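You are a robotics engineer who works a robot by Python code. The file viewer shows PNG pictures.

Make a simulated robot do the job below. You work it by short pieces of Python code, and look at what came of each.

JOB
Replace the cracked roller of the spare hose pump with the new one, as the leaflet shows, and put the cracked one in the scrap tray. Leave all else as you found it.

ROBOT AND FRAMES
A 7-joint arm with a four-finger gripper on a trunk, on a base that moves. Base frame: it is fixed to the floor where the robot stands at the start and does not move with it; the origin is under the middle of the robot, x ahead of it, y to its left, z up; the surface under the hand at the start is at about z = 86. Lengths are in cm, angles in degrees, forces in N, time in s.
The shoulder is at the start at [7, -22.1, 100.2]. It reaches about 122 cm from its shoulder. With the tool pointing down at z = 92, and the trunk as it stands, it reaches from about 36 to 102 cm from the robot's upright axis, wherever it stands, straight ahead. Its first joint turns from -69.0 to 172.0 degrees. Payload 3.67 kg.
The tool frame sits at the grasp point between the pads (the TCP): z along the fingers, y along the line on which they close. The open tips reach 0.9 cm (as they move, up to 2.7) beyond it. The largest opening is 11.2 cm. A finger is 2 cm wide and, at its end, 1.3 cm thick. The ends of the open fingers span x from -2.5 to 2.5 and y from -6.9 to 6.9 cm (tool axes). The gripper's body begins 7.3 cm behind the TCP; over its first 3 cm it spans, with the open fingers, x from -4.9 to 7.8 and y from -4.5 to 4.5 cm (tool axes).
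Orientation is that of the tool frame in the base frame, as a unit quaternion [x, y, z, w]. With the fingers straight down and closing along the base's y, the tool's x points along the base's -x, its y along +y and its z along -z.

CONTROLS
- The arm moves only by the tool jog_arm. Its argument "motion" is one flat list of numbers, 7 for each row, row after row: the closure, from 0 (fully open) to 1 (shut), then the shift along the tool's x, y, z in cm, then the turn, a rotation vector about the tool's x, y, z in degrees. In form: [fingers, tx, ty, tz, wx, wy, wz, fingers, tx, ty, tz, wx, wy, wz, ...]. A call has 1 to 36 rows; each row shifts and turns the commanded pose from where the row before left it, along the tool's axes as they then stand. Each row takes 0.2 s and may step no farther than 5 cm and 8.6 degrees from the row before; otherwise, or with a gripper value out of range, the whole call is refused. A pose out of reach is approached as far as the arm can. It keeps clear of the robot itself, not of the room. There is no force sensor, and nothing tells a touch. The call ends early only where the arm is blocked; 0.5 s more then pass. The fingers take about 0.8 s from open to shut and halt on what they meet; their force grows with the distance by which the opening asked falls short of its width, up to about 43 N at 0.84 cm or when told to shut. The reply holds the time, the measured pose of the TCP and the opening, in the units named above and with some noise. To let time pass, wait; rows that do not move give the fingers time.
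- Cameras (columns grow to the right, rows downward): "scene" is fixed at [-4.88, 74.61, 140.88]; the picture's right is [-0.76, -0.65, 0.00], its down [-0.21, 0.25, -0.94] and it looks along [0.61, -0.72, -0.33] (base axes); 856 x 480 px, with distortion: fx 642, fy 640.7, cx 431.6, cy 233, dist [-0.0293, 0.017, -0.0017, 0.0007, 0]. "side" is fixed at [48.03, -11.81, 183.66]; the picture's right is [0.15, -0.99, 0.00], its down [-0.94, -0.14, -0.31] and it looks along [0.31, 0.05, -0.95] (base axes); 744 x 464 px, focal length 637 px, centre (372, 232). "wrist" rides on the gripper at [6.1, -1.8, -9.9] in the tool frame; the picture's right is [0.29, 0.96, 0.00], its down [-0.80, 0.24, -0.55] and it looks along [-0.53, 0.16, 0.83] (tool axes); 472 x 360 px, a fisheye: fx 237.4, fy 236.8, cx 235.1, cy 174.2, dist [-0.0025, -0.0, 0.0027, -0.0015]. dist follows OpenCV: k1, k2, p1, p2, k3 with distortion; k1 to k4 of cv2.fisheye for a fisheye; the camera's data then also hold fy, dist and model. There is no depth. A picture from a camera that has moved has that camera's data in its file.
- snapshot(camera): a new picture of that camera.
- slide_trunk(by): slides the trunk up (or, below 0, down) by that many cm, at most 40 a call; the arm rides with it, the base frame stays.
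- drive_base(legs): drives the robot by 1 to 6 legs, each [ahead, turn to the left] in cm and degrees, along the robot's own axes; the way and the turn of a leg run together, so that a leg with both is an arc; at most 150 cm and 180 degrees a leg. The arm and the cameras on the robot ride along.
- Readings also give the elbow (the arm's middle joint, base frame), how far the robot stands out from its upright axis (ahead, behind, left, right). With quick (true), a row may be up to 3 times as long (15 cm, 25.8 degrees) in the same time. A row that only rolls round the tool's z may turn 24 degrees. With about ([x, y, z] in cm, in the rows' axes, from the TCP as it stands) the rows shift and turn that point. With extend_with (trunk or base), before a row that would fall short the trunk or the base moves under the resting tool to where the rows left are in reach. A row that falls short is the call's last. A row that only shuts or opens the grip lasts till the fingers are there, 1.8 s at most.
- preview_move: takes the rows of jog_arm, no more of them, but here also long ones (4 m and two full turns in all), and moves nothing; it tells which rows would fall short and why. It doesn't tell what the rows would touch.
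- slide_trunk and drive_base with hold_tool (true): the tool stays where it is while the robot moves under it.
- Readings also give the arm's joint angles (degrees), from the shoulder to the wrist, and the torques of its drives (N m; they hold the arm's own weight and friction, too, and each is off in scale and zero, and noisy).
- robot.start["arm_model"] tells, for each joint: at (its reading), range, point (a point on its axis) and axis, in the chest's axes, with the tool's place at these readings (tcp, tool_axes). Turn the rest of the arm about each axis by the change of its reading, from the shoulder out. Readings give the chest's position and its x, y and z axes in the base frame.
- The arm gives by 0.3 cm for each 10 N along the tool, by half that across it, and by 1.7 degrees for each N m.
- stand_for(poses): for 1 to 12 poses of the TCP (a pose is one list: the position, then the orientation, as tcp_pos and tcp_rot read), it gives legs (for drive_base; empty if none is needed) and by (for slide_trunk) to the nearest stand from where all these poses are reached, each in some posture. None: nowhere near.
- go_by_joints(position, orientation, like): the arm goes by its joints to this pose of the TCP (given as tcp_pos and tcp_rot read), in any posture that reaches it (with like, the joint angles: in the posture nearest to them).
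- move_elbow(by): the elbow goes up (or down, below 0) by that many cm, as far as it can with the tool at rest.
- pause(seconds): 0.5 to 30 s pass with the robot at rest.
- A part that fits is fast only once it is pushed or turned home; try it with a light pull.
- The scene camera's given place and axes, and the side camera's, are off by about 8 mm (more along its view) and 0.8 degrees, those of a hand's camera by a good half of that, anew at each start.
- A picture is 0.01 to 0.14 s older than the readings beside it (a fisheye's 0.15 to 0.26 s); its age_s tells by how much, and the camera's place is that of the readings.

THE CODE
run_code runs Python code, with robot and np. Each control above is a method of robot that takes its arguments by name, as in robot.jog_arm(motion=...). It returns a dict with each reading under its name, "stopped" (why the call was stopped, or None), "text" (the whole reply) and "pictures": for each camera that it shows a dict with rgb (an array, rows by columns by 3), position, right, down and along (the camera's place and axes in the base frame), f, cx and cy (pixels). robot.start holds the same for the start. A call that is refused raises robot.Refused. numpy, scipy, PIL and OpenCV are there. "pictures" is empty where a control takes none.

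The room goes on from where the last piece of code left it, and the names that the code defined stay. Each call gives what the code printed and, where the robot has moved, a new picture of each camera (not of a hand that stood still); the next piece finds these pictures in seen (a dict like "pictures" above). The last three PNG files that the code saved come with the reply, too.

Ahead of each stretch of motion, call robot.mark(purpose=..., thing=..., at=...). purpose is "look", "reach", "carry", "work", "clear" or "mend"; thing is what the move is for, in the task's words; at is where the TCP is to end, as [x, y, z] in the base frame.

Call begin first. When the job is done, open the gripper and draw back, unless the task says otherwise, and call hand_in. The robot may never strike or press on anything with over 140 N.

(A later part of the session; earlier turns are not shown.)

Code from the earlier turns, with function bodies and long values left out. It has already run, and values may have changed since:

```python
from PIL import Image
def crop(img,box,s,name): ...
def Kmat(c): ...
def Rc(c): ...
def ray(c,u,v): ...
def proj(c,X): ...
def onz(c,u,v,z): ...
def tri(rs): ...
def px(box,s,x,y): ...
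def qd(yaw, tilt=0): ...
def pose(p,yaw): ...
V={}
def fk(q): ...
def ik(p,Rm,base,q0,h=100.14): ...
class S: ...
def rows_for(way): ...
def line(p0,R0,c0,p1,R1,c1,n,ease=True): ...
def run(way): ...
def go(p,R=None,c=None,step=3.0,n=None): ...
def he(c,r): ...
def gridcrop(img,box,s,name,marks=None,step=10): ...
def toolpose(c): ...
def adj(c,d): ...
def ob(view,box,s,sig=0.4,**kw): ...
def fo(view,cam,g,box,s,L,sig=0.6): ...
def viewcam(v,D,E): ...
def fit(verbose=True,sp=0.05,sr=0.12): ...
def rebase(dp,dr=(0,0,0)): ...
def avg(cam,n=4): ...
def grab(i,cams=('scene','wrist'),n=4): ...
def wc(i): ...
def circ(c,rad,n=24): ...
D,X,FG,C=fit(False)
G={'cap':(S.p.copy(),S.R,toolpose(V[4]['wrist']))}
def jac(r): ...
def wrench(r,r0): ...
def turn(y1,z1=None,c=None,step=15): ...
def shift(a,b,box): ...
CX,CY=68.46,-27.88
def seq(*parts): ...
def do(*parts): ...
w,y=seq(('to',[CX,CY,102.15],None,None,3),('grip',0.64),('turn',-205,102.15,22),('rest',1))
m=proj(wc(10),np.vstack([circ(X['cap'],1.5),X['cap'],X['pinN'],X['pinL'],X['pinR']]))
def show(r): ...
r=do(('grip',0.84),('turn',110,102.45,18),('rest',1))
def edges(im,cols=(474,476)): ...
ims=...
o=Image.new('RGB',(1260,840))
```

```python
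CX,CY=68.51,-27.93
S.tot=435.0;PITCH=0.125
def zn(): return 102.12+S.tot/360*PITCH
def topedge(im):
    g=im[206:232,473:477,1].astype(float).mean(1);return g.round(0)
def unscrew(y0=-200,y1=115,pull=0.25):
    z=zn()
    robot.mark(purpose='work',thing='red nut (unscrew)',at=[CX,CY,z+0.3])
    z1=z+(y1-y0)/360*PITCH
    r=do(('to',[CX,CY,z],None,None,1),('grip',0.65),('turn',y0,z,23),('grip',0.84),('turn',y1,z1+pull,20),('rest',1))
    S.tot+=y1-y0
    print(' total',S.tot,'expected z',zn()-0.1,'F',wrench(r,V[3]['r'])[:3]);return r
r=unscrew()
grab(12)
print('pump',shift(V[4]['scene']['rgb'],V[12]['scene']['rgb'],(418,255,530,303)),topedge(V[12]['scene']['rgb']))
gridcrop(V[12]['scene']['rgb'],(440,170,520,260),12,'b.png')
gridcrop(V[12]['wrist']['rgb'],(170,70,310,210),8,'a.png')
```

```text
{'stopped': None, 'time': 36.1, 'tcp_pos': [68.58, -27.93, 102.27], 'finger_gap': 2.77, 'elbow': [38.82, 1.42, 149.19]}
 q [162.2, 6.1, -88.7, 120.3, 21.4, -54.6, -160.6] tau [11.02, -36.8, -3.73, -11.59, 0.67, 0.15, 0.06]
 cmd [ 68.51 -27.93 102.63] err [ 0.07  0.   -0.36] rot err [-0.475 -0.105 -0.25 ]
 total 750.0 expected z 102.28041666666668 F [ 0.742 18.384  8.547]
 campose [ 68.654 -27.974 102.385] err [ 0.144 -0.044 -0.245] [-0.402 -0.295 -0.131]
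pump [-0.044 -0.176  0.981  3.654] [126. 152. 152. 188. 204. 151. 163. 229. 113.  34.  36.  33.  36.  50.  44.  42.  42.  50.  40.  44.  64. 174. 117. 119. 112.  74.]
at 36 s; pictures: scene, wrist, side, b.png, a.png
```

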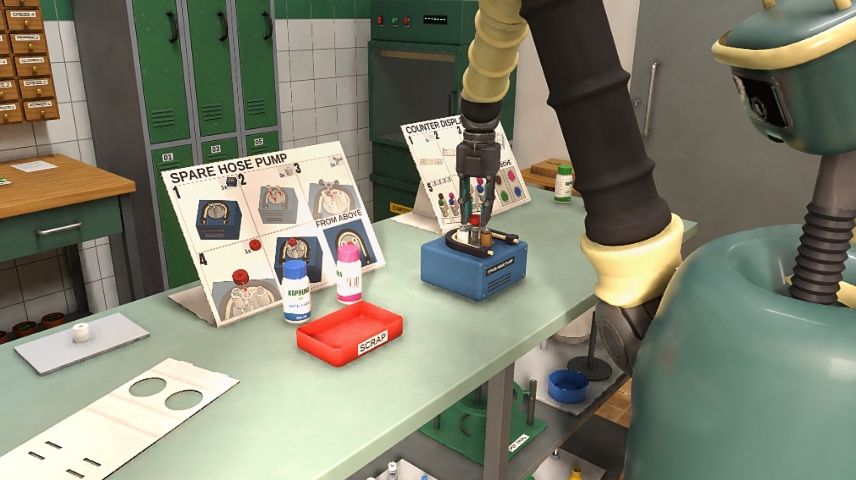

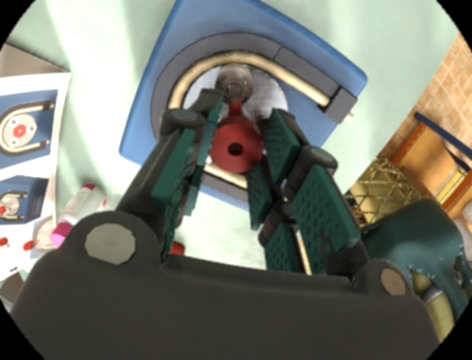

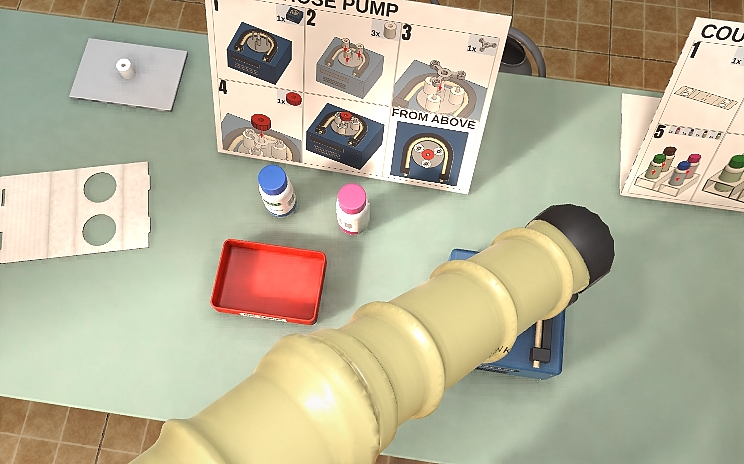

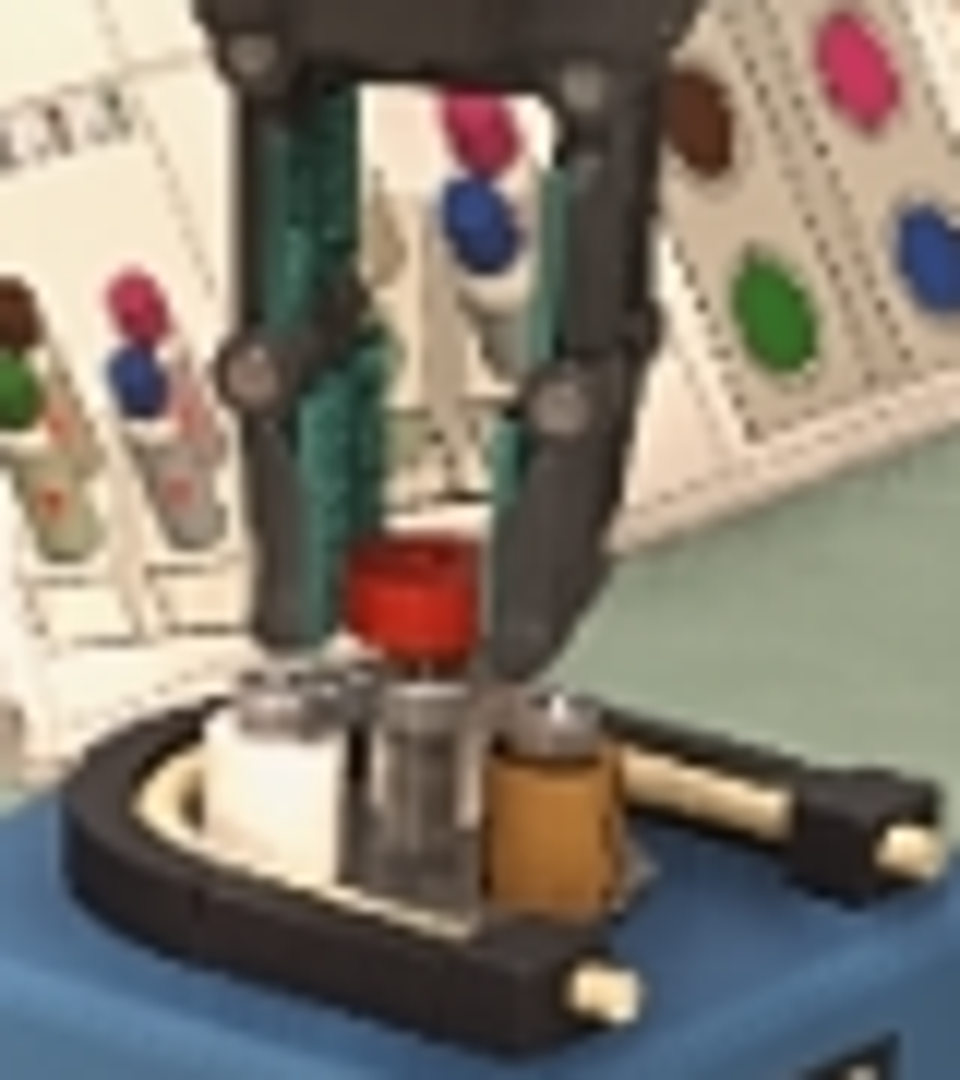

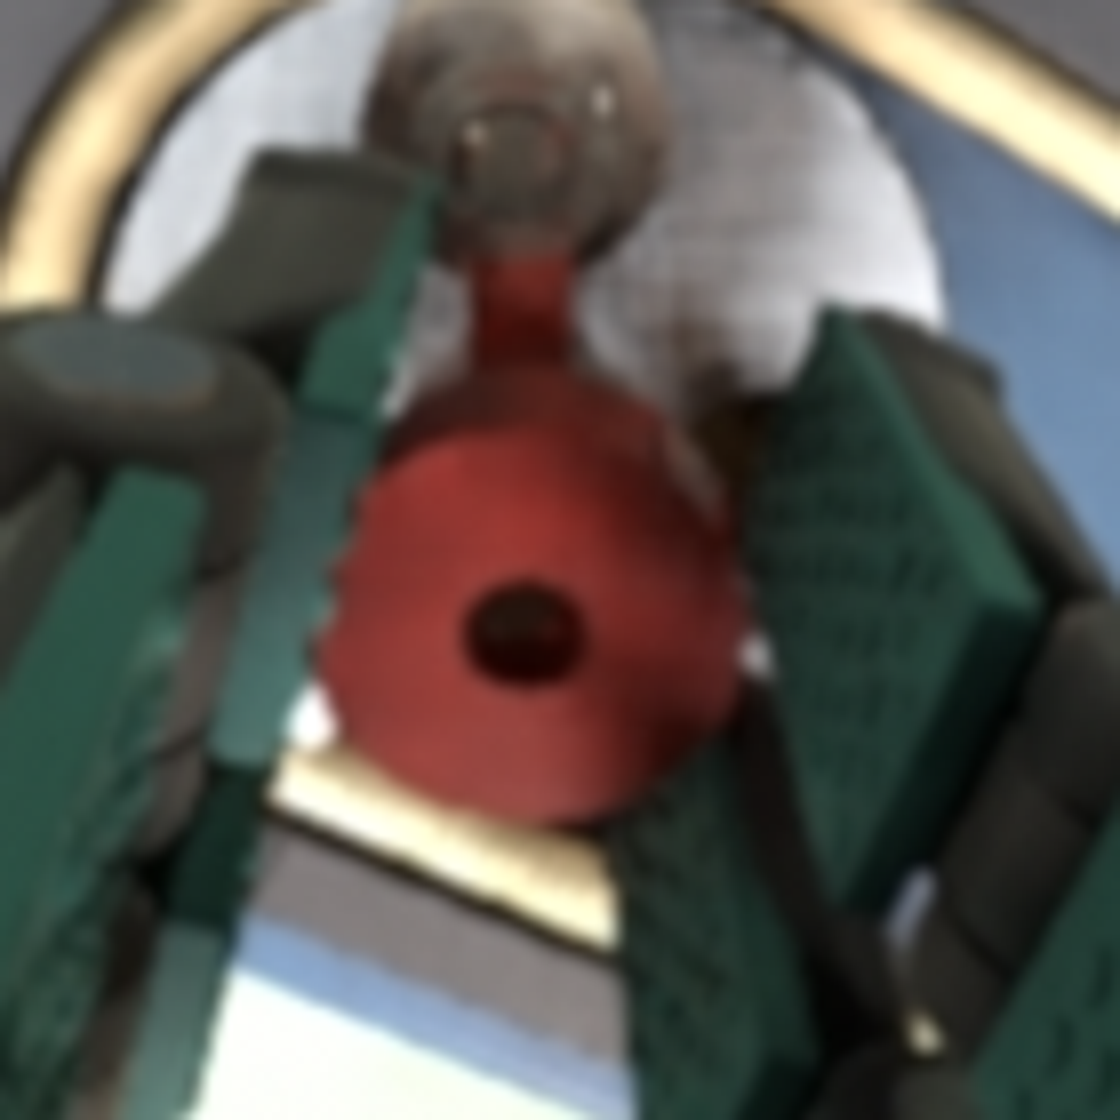

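```python
PITCH=0.145
def capbot(im):
    im=im.astype(float);rd=(im[206:232,474:478,0]-im[206:232,474:478,1]).mean(1);return rd.round(0)
for k in (13,14):
    r=unscrew(pull=0.27)
    grab(k)
    print(capbot(V[k]['scene']['rgb']))
    lag=S.p[2]-r['tcp_pos'][2];F=wrench(r,V[3]['r'])[2]
    if lag<0.25 or F<5 or r['stopped']: break
print('pump',shift(V[4]['scene']['rgb'],V[k]['scene']['rgb'],(418,255,530,303)))
gridcrop(V[k]['scene']['rgb'],(440,170,520,260),12,'b.png')
gridcrop(V[k]['wrist']['rgb'],(170,70,310,210),8,'a.png')
```

```text
{'stopped': None, 'time': 43.9, 'tcp_pos': [68.56, -28.01, 102.37], 'finger_gap': 2.78, 'elbow': [39.15, 1.42, 148.95]}
 q [161.5, 6.0, -89.3, 120.2, 22.3, -55.2, -161.8] tau [12.52, -34.54, -5.41, -9.97, 0.06, -0.14, -0.14]
 cmd [ 68.51  -27.93  102.819] err [ 0.05  -0.08  -0.449] rot err [-0.22  -0.132  0.066]
 total 1065.0 expected z 102.44895833333334 F [-1.937 13.341  6.545]
 campose [ 68.556 -28.057 102.346] err [ 0.046 -0.127 -0.473] [-0.334 -0.227  0.072]
[ 13.  16.  20.  22.  22.  21.  22.  33.  48.  60.  71.  90. 116. 136. 144. 144. 132. 102.  61.  30.  18.  14.  13.  14.  14.  14.]
{'stopped': None, 'time': 51.7, 'tcp_pos': [68.53, -27.97, 102.39], 'finger_gap': 2.78, 'elbow': [39.18, 2.22, 148.75]}
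 q [160.9, 5.9, -89.6, 120.2, 23.1, -55.5, -162.5] tau [11.67, -35.79, -5.71, -10.64, 0.45, 0.09, 0.02]
 cmd [ 68.51  -27.93  102.946] err [ 0.02  -0.04  -0.556] rot err [-0.22  -0.132  0.066]
 total 1380.0 expected z 102.57583333333335 F [-1.852 14.983  7.67 ]
 campose [ 68.526 -28.034 102.357] err [ 0.016 -0.104 -0.589] [-0.304 -0.244  0.102]
[ 14.  16.  20.  22.  22.  22.  26.  36.  48.  58.  70.  91. 116. 131. 134. 129. 111.  77.  41.  21.  16.  14.  14.  14.  13.  13.]
pump [-0.053 -0.175  0.984  2.916]
at 52 s; pictures: scene, wrist, side, b.png, a.png
```

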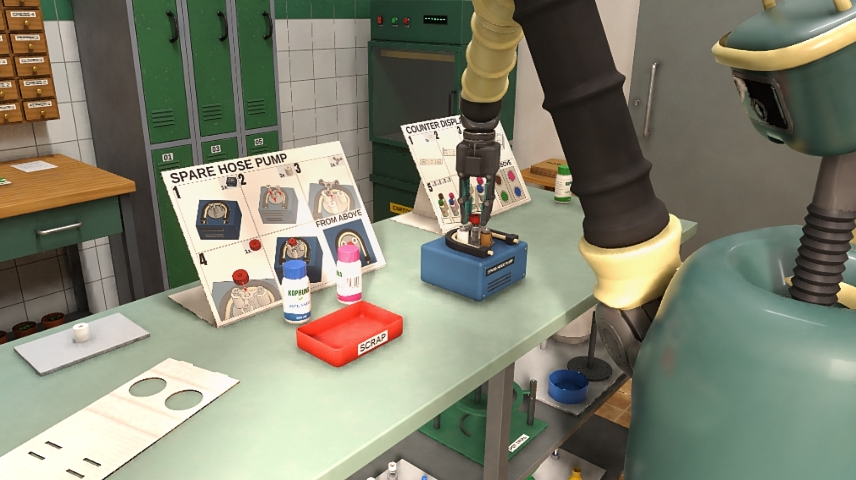

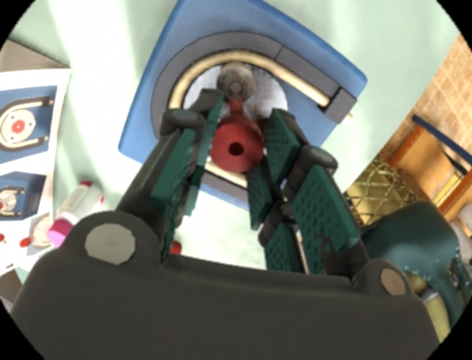

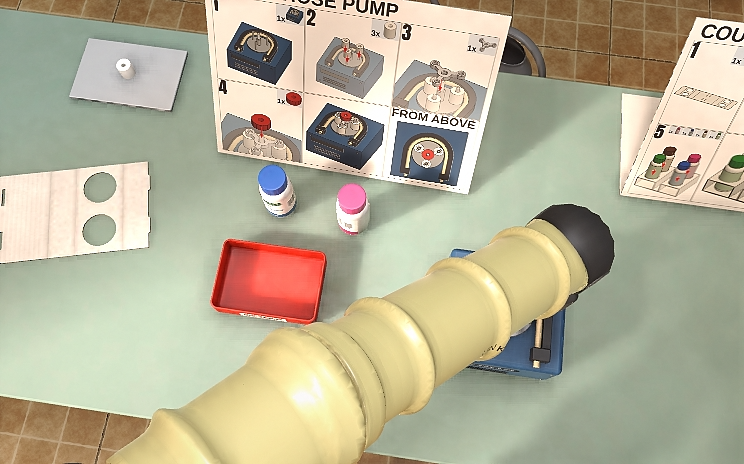

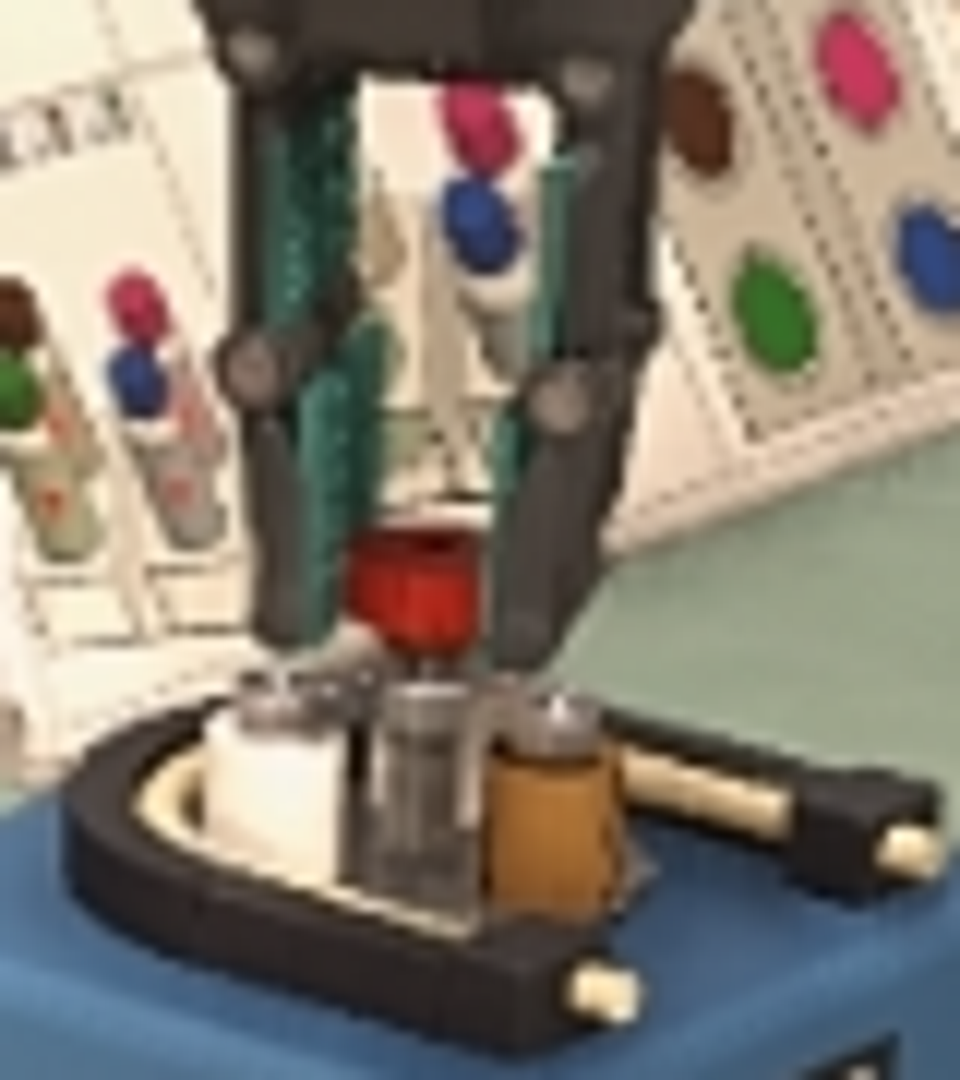

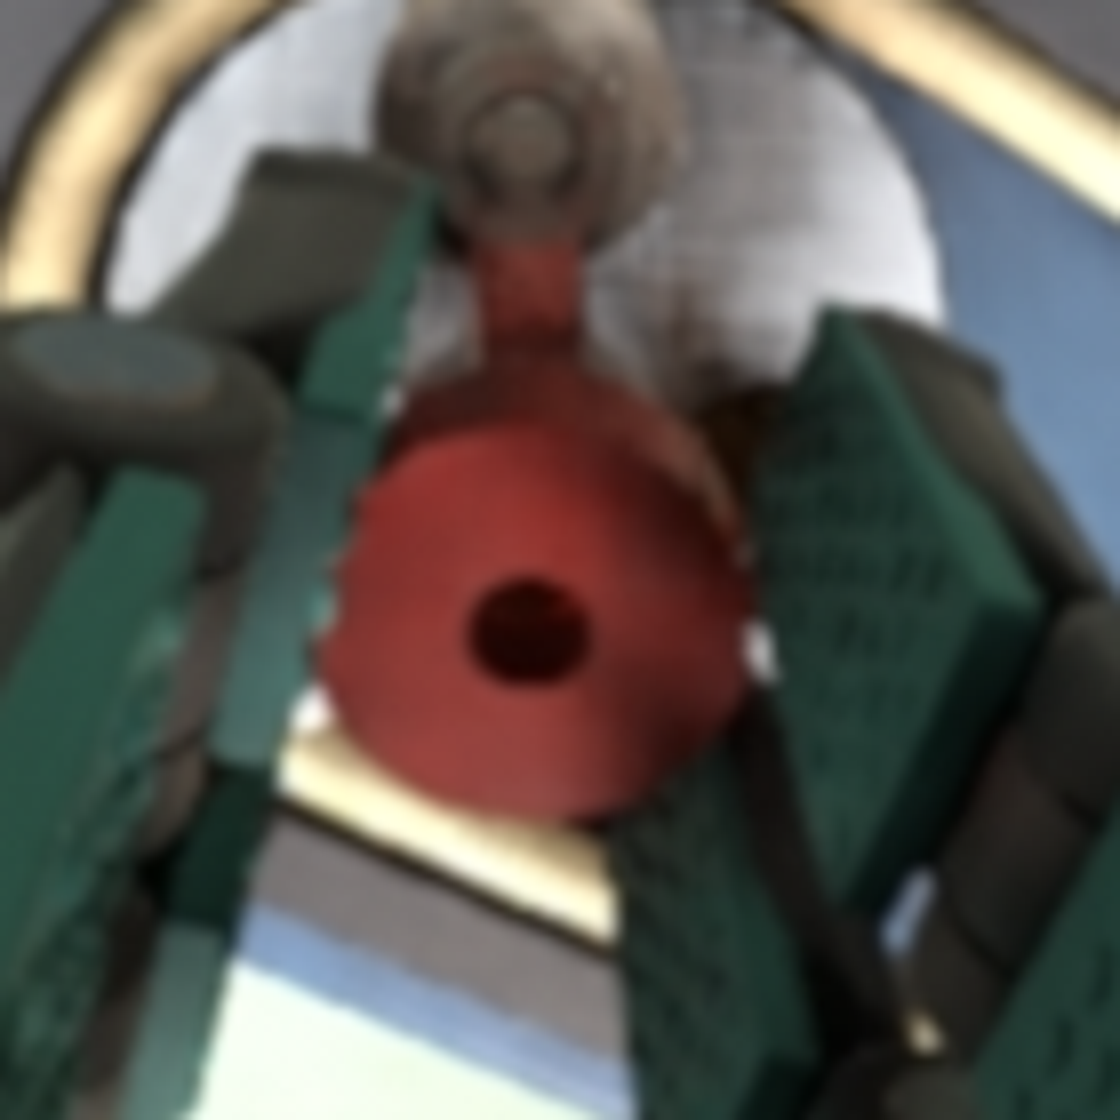

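```python
for v in (0,9,10,11,12,13,14):
    im=V[v]['scene']['rgb'].astype(float)
    print(v,'G',im[211:219,474:478,1].mean(1).round(0),'R',im[219:229,474:478,0].mean(1).round(0),'G',im[221:229,474:478,1].mean(1).round(0))
for v in (11,12,13,14): print(v,'ring',shift(V[9]['scene']['rgb'],V[v]['scene']['rgb'],(466,120,494,142))[:2],'knuckle',shift(V[12]['scene']['rgb'],V[v]['scene']['rgb'],(455,160,497,205))[:2])
ims=[Image.fromarray(V[v]['scene']['rgb']).crop((462,206,492,236)).resize((420,420),Image.BICUBIC) for v in (0,9,11,12,13,14)]
o=Image.new('RGB',(1260,840));[o.paste(i,(420*(k%3),420*(k//3))) for k,i in enumerate(ims)];o.save('b.png')
ims=[Image.fromarray(V[v]['wrist']['rgb']).crop((222,132,252,162)).resize((420,420),Image.BICUBIC) for v in (4,9,11,12,13,14)]
o=Image.new('RGB',(1260,840));[o.paste(i,(420*(k%3),420*(k//3))) for k,i in enumerate(ims)];o.point(lambda x:int(255*(x/255)**0.5)).save('a.png')
```

```text
0 G [128. 184. 223. 218. 195.  87.  48.  40.] R [218. 205. 200. 201. 198. 190. 144.  86. 218. 127.] G [ 44.  44.  44.  52.  41.  28. 189. 108.]
9 G [134. 190. 230. 232. 117.  50.  19.  42.] R [143. 160. 172. 174. 174. 164. 113.  78. 196. 125.] G [ 42.  40.  42.  50.  32.  31. 167. 103.]
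10 G [129. 184. 225. 226. 118.  54.  22.  48.] R [166. 178. 184. 188. 185. 174. 117.  82. 226. 130.] G [ 44.  44.  45.  53.  34.  35. 198. 108.]
11 G [132. 186. 228. 209.  80.  33.  27.  49.] R [145. 153. 157. 158. 151. 123.  76.  58. 181. 126.] G [ 37.  40.  44.  42.  26.  31. 164. 110.]
12 G [124. 182. 226. 113.  36.  34.  36.  38.] R [176. 184. 184. 176. 164. 118.  82.  84. 188. 125.] G [ 42.  40.  48.  39.  40.  62. 173. 112.]
13 G [128. 191. 192.  82.  24.  21.  44.  46.] R [182. 188. 187. 180. 152.  96.  86.  84. 193. 125.] G [ 44.  47.  50.  35.  56.  66. 179. 112.]
14 G [130. 192. 146.  36.  13.  36.  36.  45.] R [172. 174. 170. 154. 114.  77.  81.  89. 196. 128.] G [ 41.  44.  38.  36.  60.  73. 182. 114.]
11 ring [-0.027  0.073] knuckle [-0.307  0.518]
12 ring [ 0.294 -1.195] knuckle [0. 0.]
13 ring [ 0.213 -1.789] knuckle [-0.048 -0.281]
14 ring [ 0.086 -1.787] knuckle [-0.095 -0.301]
at 52 s; pictures: b.png, a.png
```

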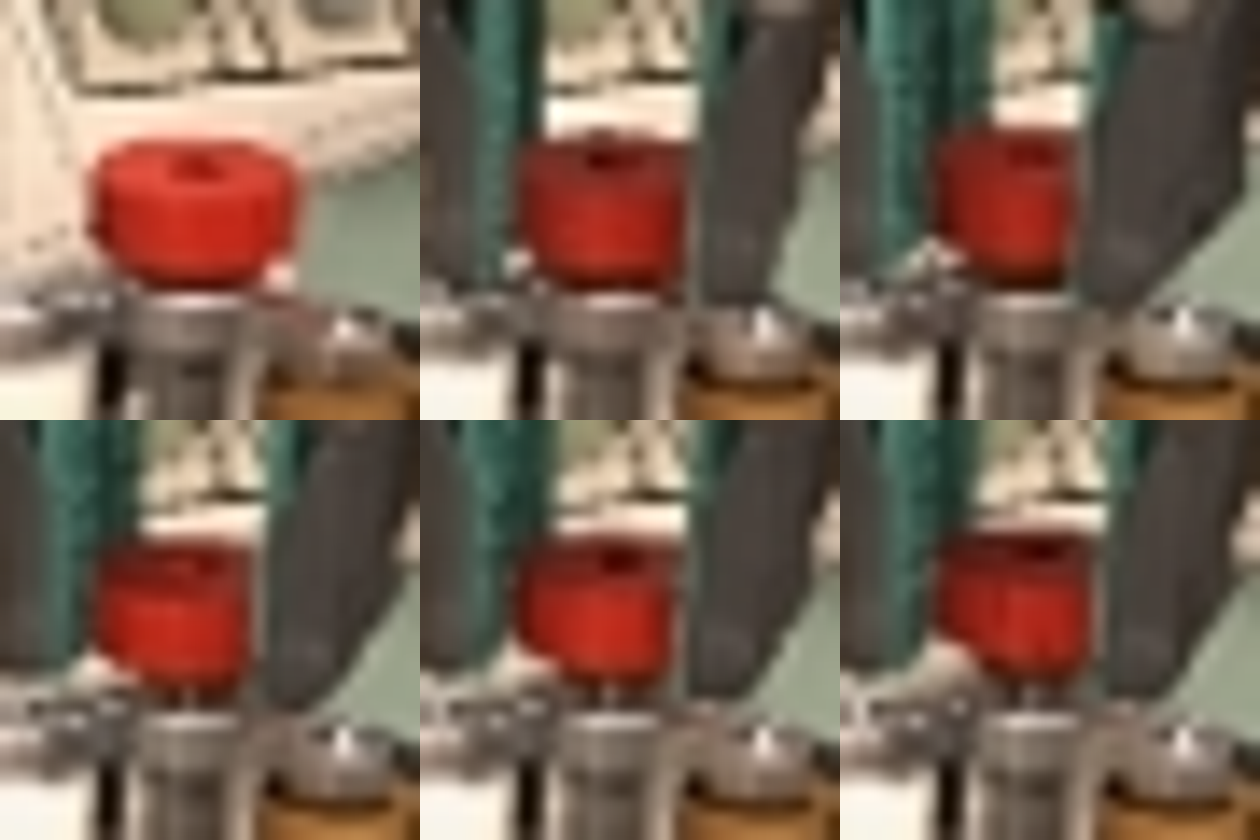

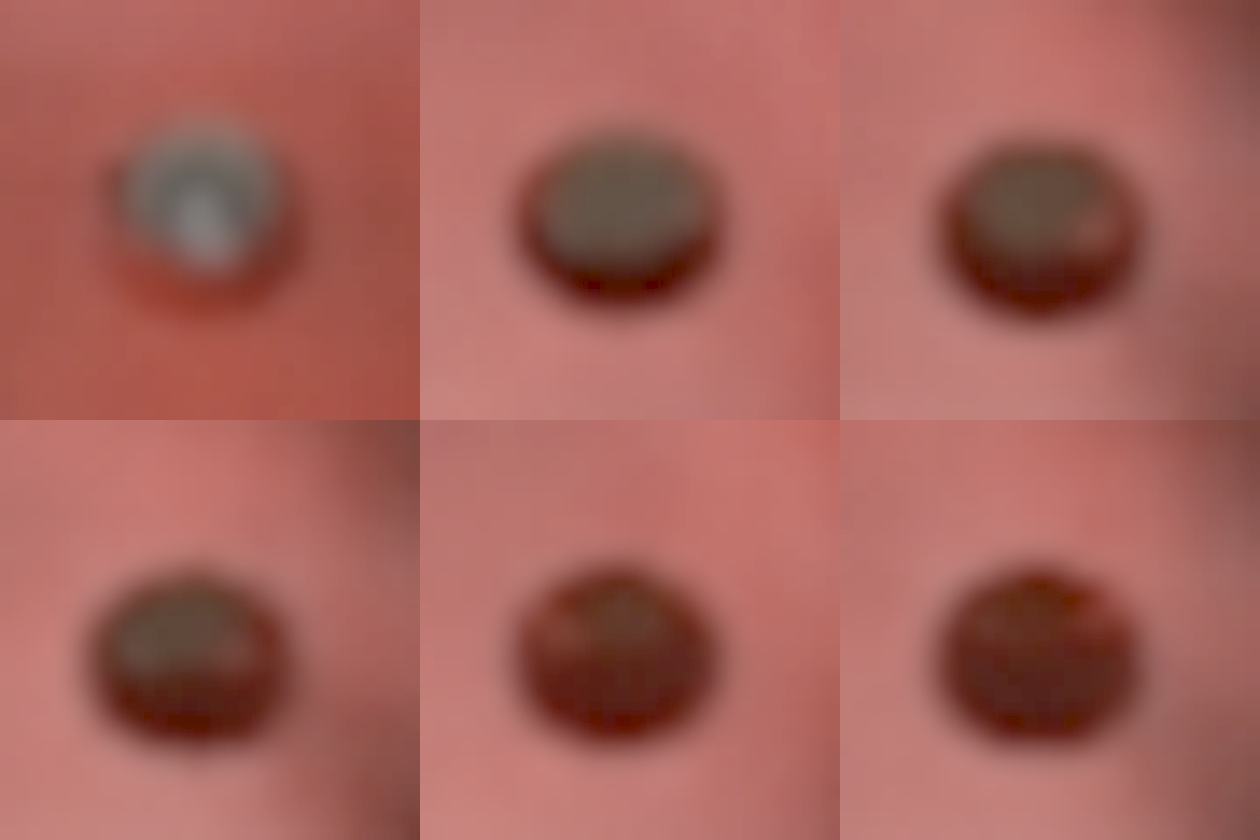

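```python
PITCH=0.125
def captop(im):
    im=im.astype(float);rd=(im[200:232,474:478,0]-im[200:232,474:478,1]).mean(1)
    i=int(np.argmax(rd));h=(rd[i]+14)/2
    j=i+int(np.argmax(rd[i:]<h));return 200+j-1+(rd[j-1]-h)/(rd[j-1]-rd[j])
print([ (v,round(captop(V[v]['scene']['rgb']),2)) for v in (0,9,11,12,13,14)])
prev=captop(V[14]['scene']['rgb'])
for k in (15,16,17):
    r=unscrew(-200,118,pull=0.22)
    grab(k)
    b=captop(V[k]['scene']['rgb']);print(' bottom edge row',b,b-prev)
    lag=S.p[2]-r['tcp_pos'][2];F=wrench(r,V[3]['r'])[2]
    if lag<0.27 or F<3.5 or r['stopped'] or prev-b>1.0: break
    prev=b
print('pump',shift(V[4]['scene']['rgb'],V[k]['scene']['rgb'],(418,255,530,303)))
gridcrop(V[k]['scene']['rgb'],(440,170,520,260),12,'b.png')
gridcrop(V[k]['wrist']['rgb'],(170,70,310,210),8,'a.png')
```

```text
[(0, np.float64(225.39)), (9, np.float64(225.22)), (11, np.float64(224.46)), (12, np.float64(224.02)), (13, np.float64(223.56)), (14, np.float64(223.08))]
{'stopped': None, 'time': 59.7, 'tcp_pos': [68.53, -28.13, 102.64], 'finger_gap': 2.82, 'elbow': [39.14, 1.65, 149.07]}
 q [161.2, 6.0, -89.8, 120.1, 23.1, -55.9, -165.7] tau [12.64, -29.48, -5.35, -8.21, -0.29, 0.01, 0.02]
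 cmd [ 68.51 -27.93 102.93] err [ 0.02 -0.2  -0.29] rot err [ 0.039 -0.157  0.151]
 total 1698.0 expected z 102.60958333333335 F [ 0.909  8.447 -0.503]
 campose [ 68.466 -27.955 102.696] err [-0.044 -0.025 -0.234] [ 0.132 -0.32   0.089]
 bottom edge row 221.67894736842106 -1.3979757085020026
pump [-0.052 -0.172  0.986  3.161]
at 60 s; pictures: scene, wrist, side, b.png, a.png
```

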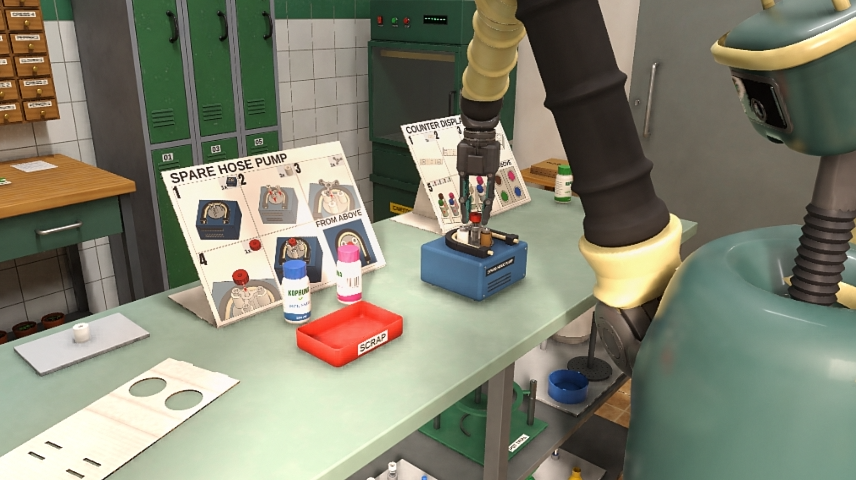

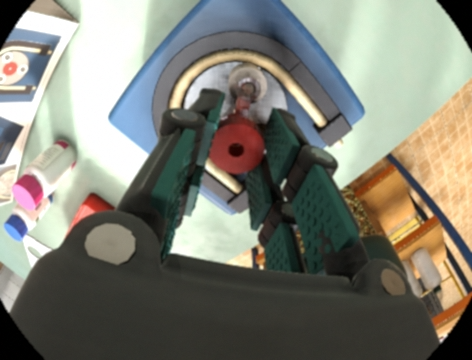

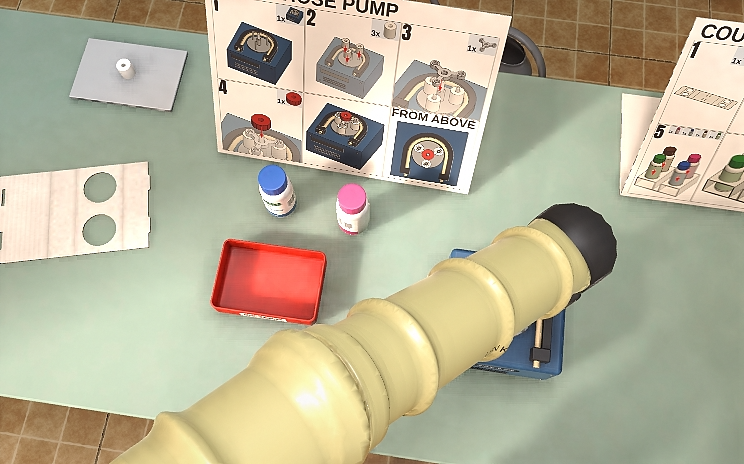

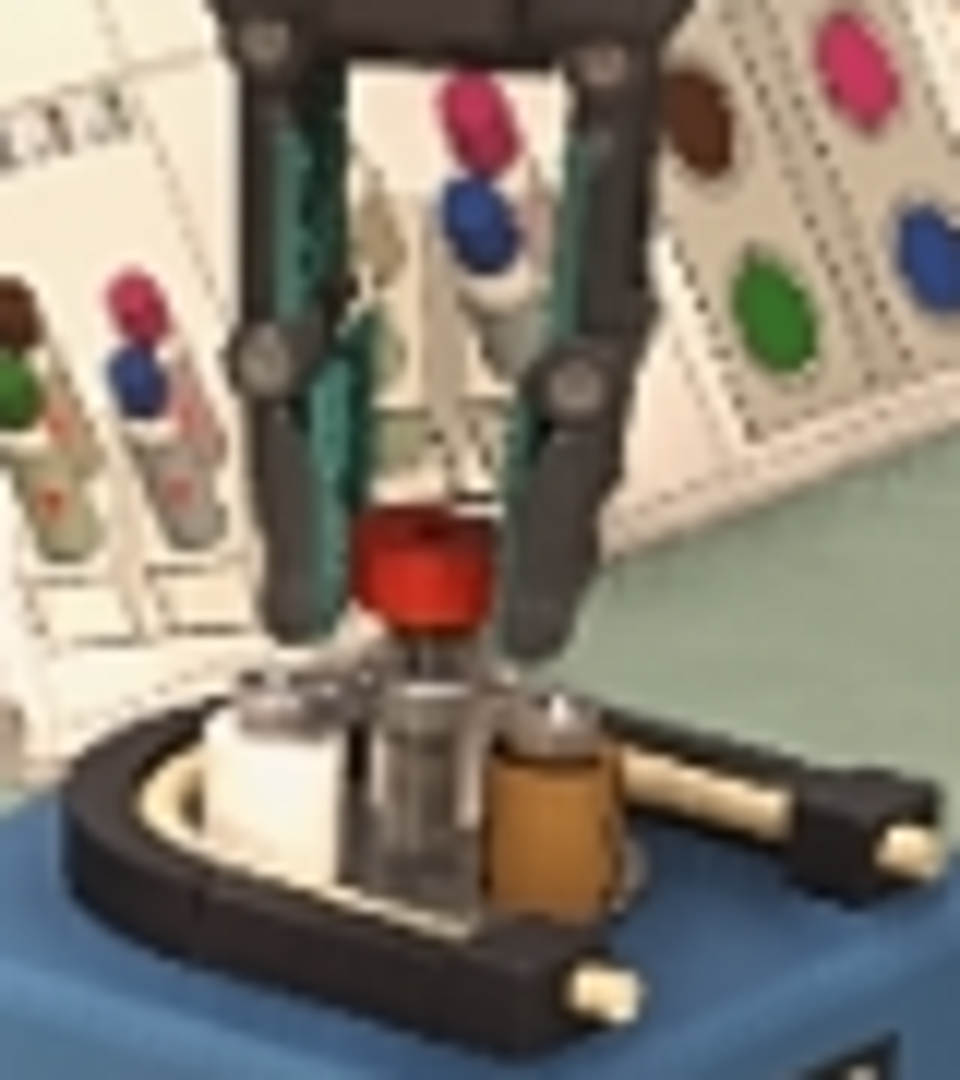

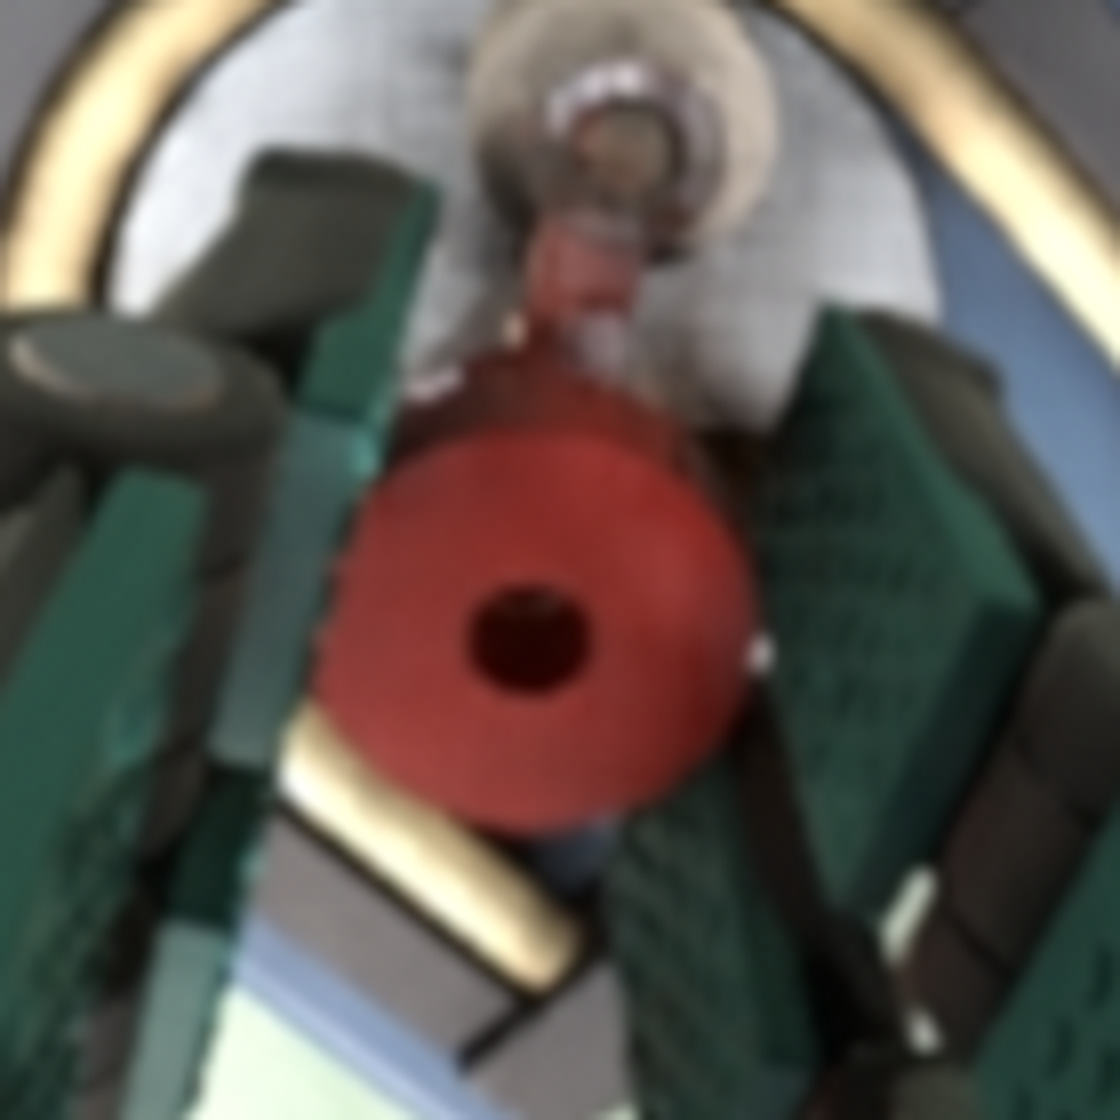

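```python
from scipy.interpolate import PchipInterpolator
def path(pts,yaw=None,c=None,v=3.0,ywin=(0,1),cwin=(0,1),n=None,p0=None,y0=None,c0=None):
    p0=S.p if p0 is None else p0;y0=S.yaw if y0 is None else y0;c0=S.c if c0 is None else c0
    Pn=np.array([p0]+[np.array(p,float) for p in pts]);d=np.r_[0,np.cumsum(np.linalg.norm(np.diff(Pn,axis=0),axis=1))]
    f=PchipInterpolator(d/d[-1],Pn);yaw=y0 if yaw is None else yaw;c=c0 if c is None else c
    if n is None:n=int(np.ceil(d[-1]/v))
    while True:
        t=np.arange(1,n+1)/n;s=0.3*t+0.7*t*t*(3-2*t)
        win=lambda w:np.clip((t-w[0])/(w[1]-w[0]),0,1)
        ys=y0+(yaw-y0)*win(ywin);cs=c0+(c-c0)*win(cwin);ps=f(np.minimum(s,1))
        if np.abs(np.diff(np.r_[y0,ys])).max()<=8.3 and np.linalg.norm(np.diff(np.vstack([p0,ps]),axis=0),axis=1).max()<=4.8:break
        n+=1
    return [(ps[i],qd(ys[i]),cs[i]) for i in range(n)],yaw
def fly(pts,yaw=None,c=None,rest=1,**k):
    w,y=path(pts,yaw,c,**k);w=w+[w[-1]]*rest
    pv=robot.preview_move(motion=rows_for(w))['text']
    if 'every row is in reach' not in pv: print(pv);return None
    r=run(w);S.yaw=y;return r
G['nutfree']=(S.p.copy(),S.yaw,V[15]['r']['tcp_pos'],toolpose(V[15]['wrist'])[0])
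robot.mark(purpose='carry',thing='red nut',at=[72.5,-11,89.0])
r=fly([[CX,CY,104.4],[68.7,-27,106],[70.5,-19,106],[72.3,-12,101],[72.5,-11,95],[72.5,-11,90.2]],yaw=45,v=2.2,ywin=(0.15,0.9),rest=2)
grab(16,('scene','wrist','side'))
gridcrop(V[16]['scene']['rgb'],(370,200,540,320),7,'b.png')
gridcrop(V[16]['wrist']['rgb'],(100,0,400,260),4,'a.png')
```

```text
{'stopped': None, 'time': 63.6, 'tcp_pos': [72.64, -11.1, 89.83], 'finger_gap': 2.82, 'elbow': [47.81, 24.2, 133.65]}
 q [130.5, -0.1, -80.7, 126.2, 59.0, -60.9, -104.1] tau [30.1, -16.7, -14.11, -4.9, 0.07, 0.05, -0.2]
 cmd [ 72.5 -11.   90.2] err [ 0.14 -0.1  -0.37] rot err [-0.168 -0.194  0.028]
 campose [ 72.655 -11.016  89.921] err [ 0.155 -0.016 -0.279] [-0.153 -0.108  0.186]
at 64 s; pictures: scene, wrist, side, b.png, a.png
```

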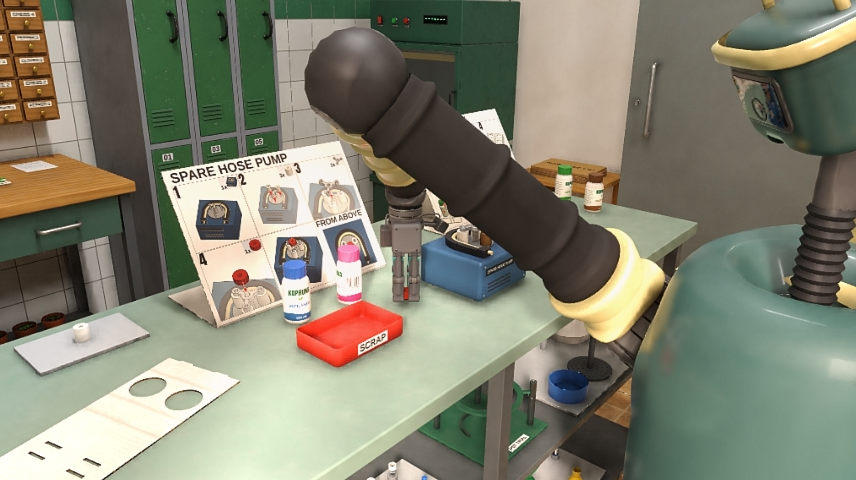

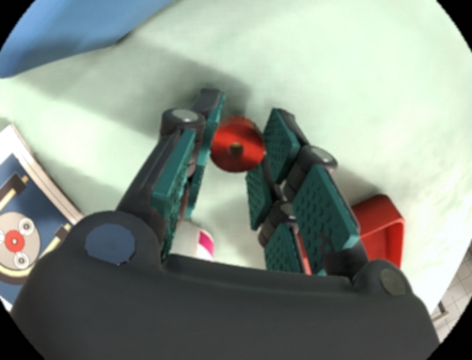

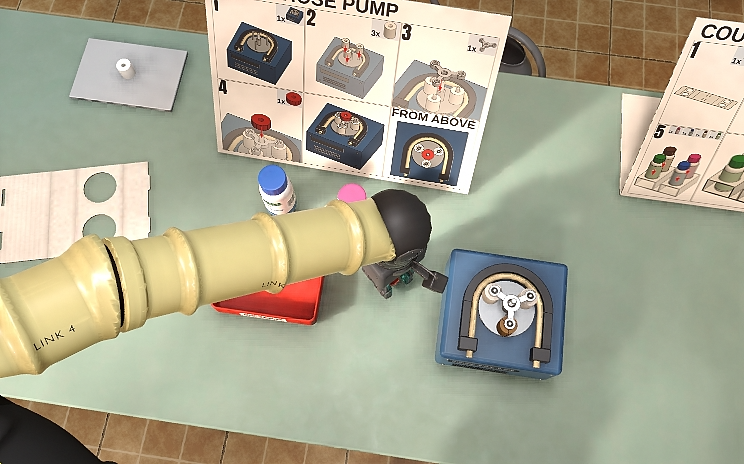

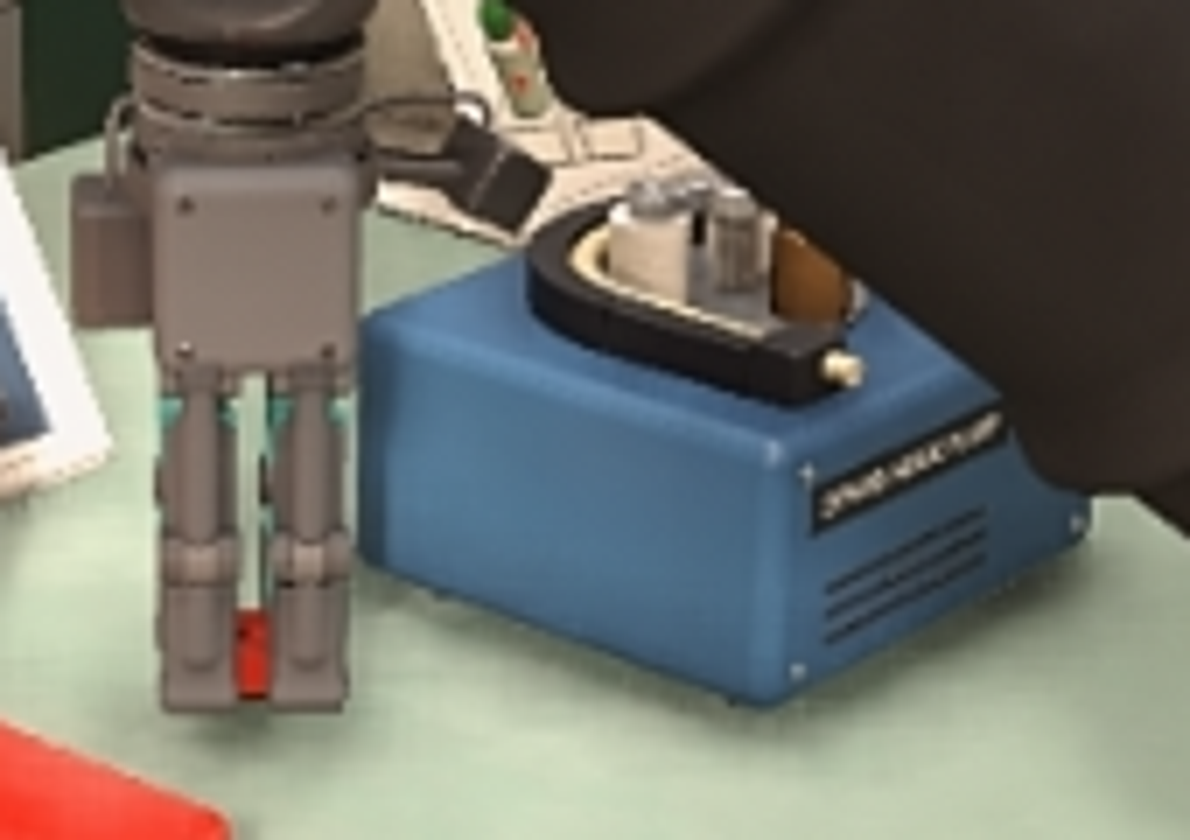

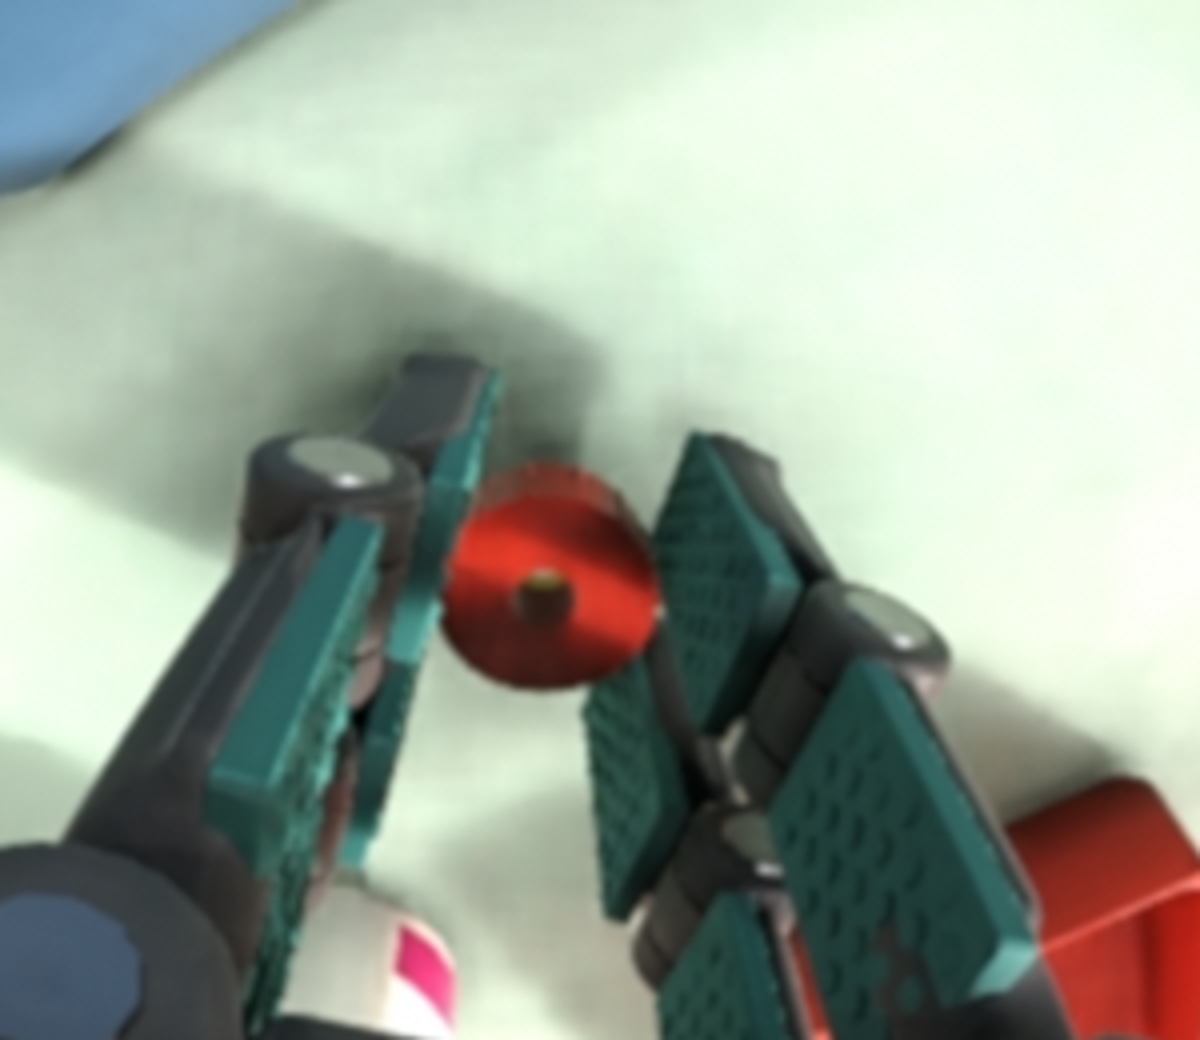

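```python
rebase([0.14,-0.05,-0.32])
r0=S.r
r=do(('to',[72.62,-11.05,88.75],None,None,3),('rest',1))
print(wrench(r,r0))
grab(17,('scene','wrist','side'))
gridcrop(V[17]['side']['rgb'],(460,255,560,355),11,'a.png')
gridcrop(V[17]['scene']['rgb'],(380,270,440,320),14,'b.png')
```

```text
{'stopped': None, 'time': 64.4, 'tcp_pos': [72.64, -10.95, 88.92], 'finger_gap': 2.82, 'elbow': [48.21, 24.06, 133.47]}
 q [130.3, 0.3, -79.7, 126.5, 59.7, -59.9, -104.4] tau [27.69, -15.02, -10.6, -3.91, 0.13, -0.48, -0.05]
 cmd [ 72.62 -11.05  88.75] err [0.02 0.1  0.17] rot err [-0.362 -0.026  0.178]
[ 2.156  2.262 -7.776 -0.106  0.773 -0.161]
 campose [ 72.574 -11.088  89.047] err [-0.046 -0.038  0.297] [-0.233 -0.002  0.22 ]
at 64 s; pictures: scene, wrist, side, a.png, b.png
```

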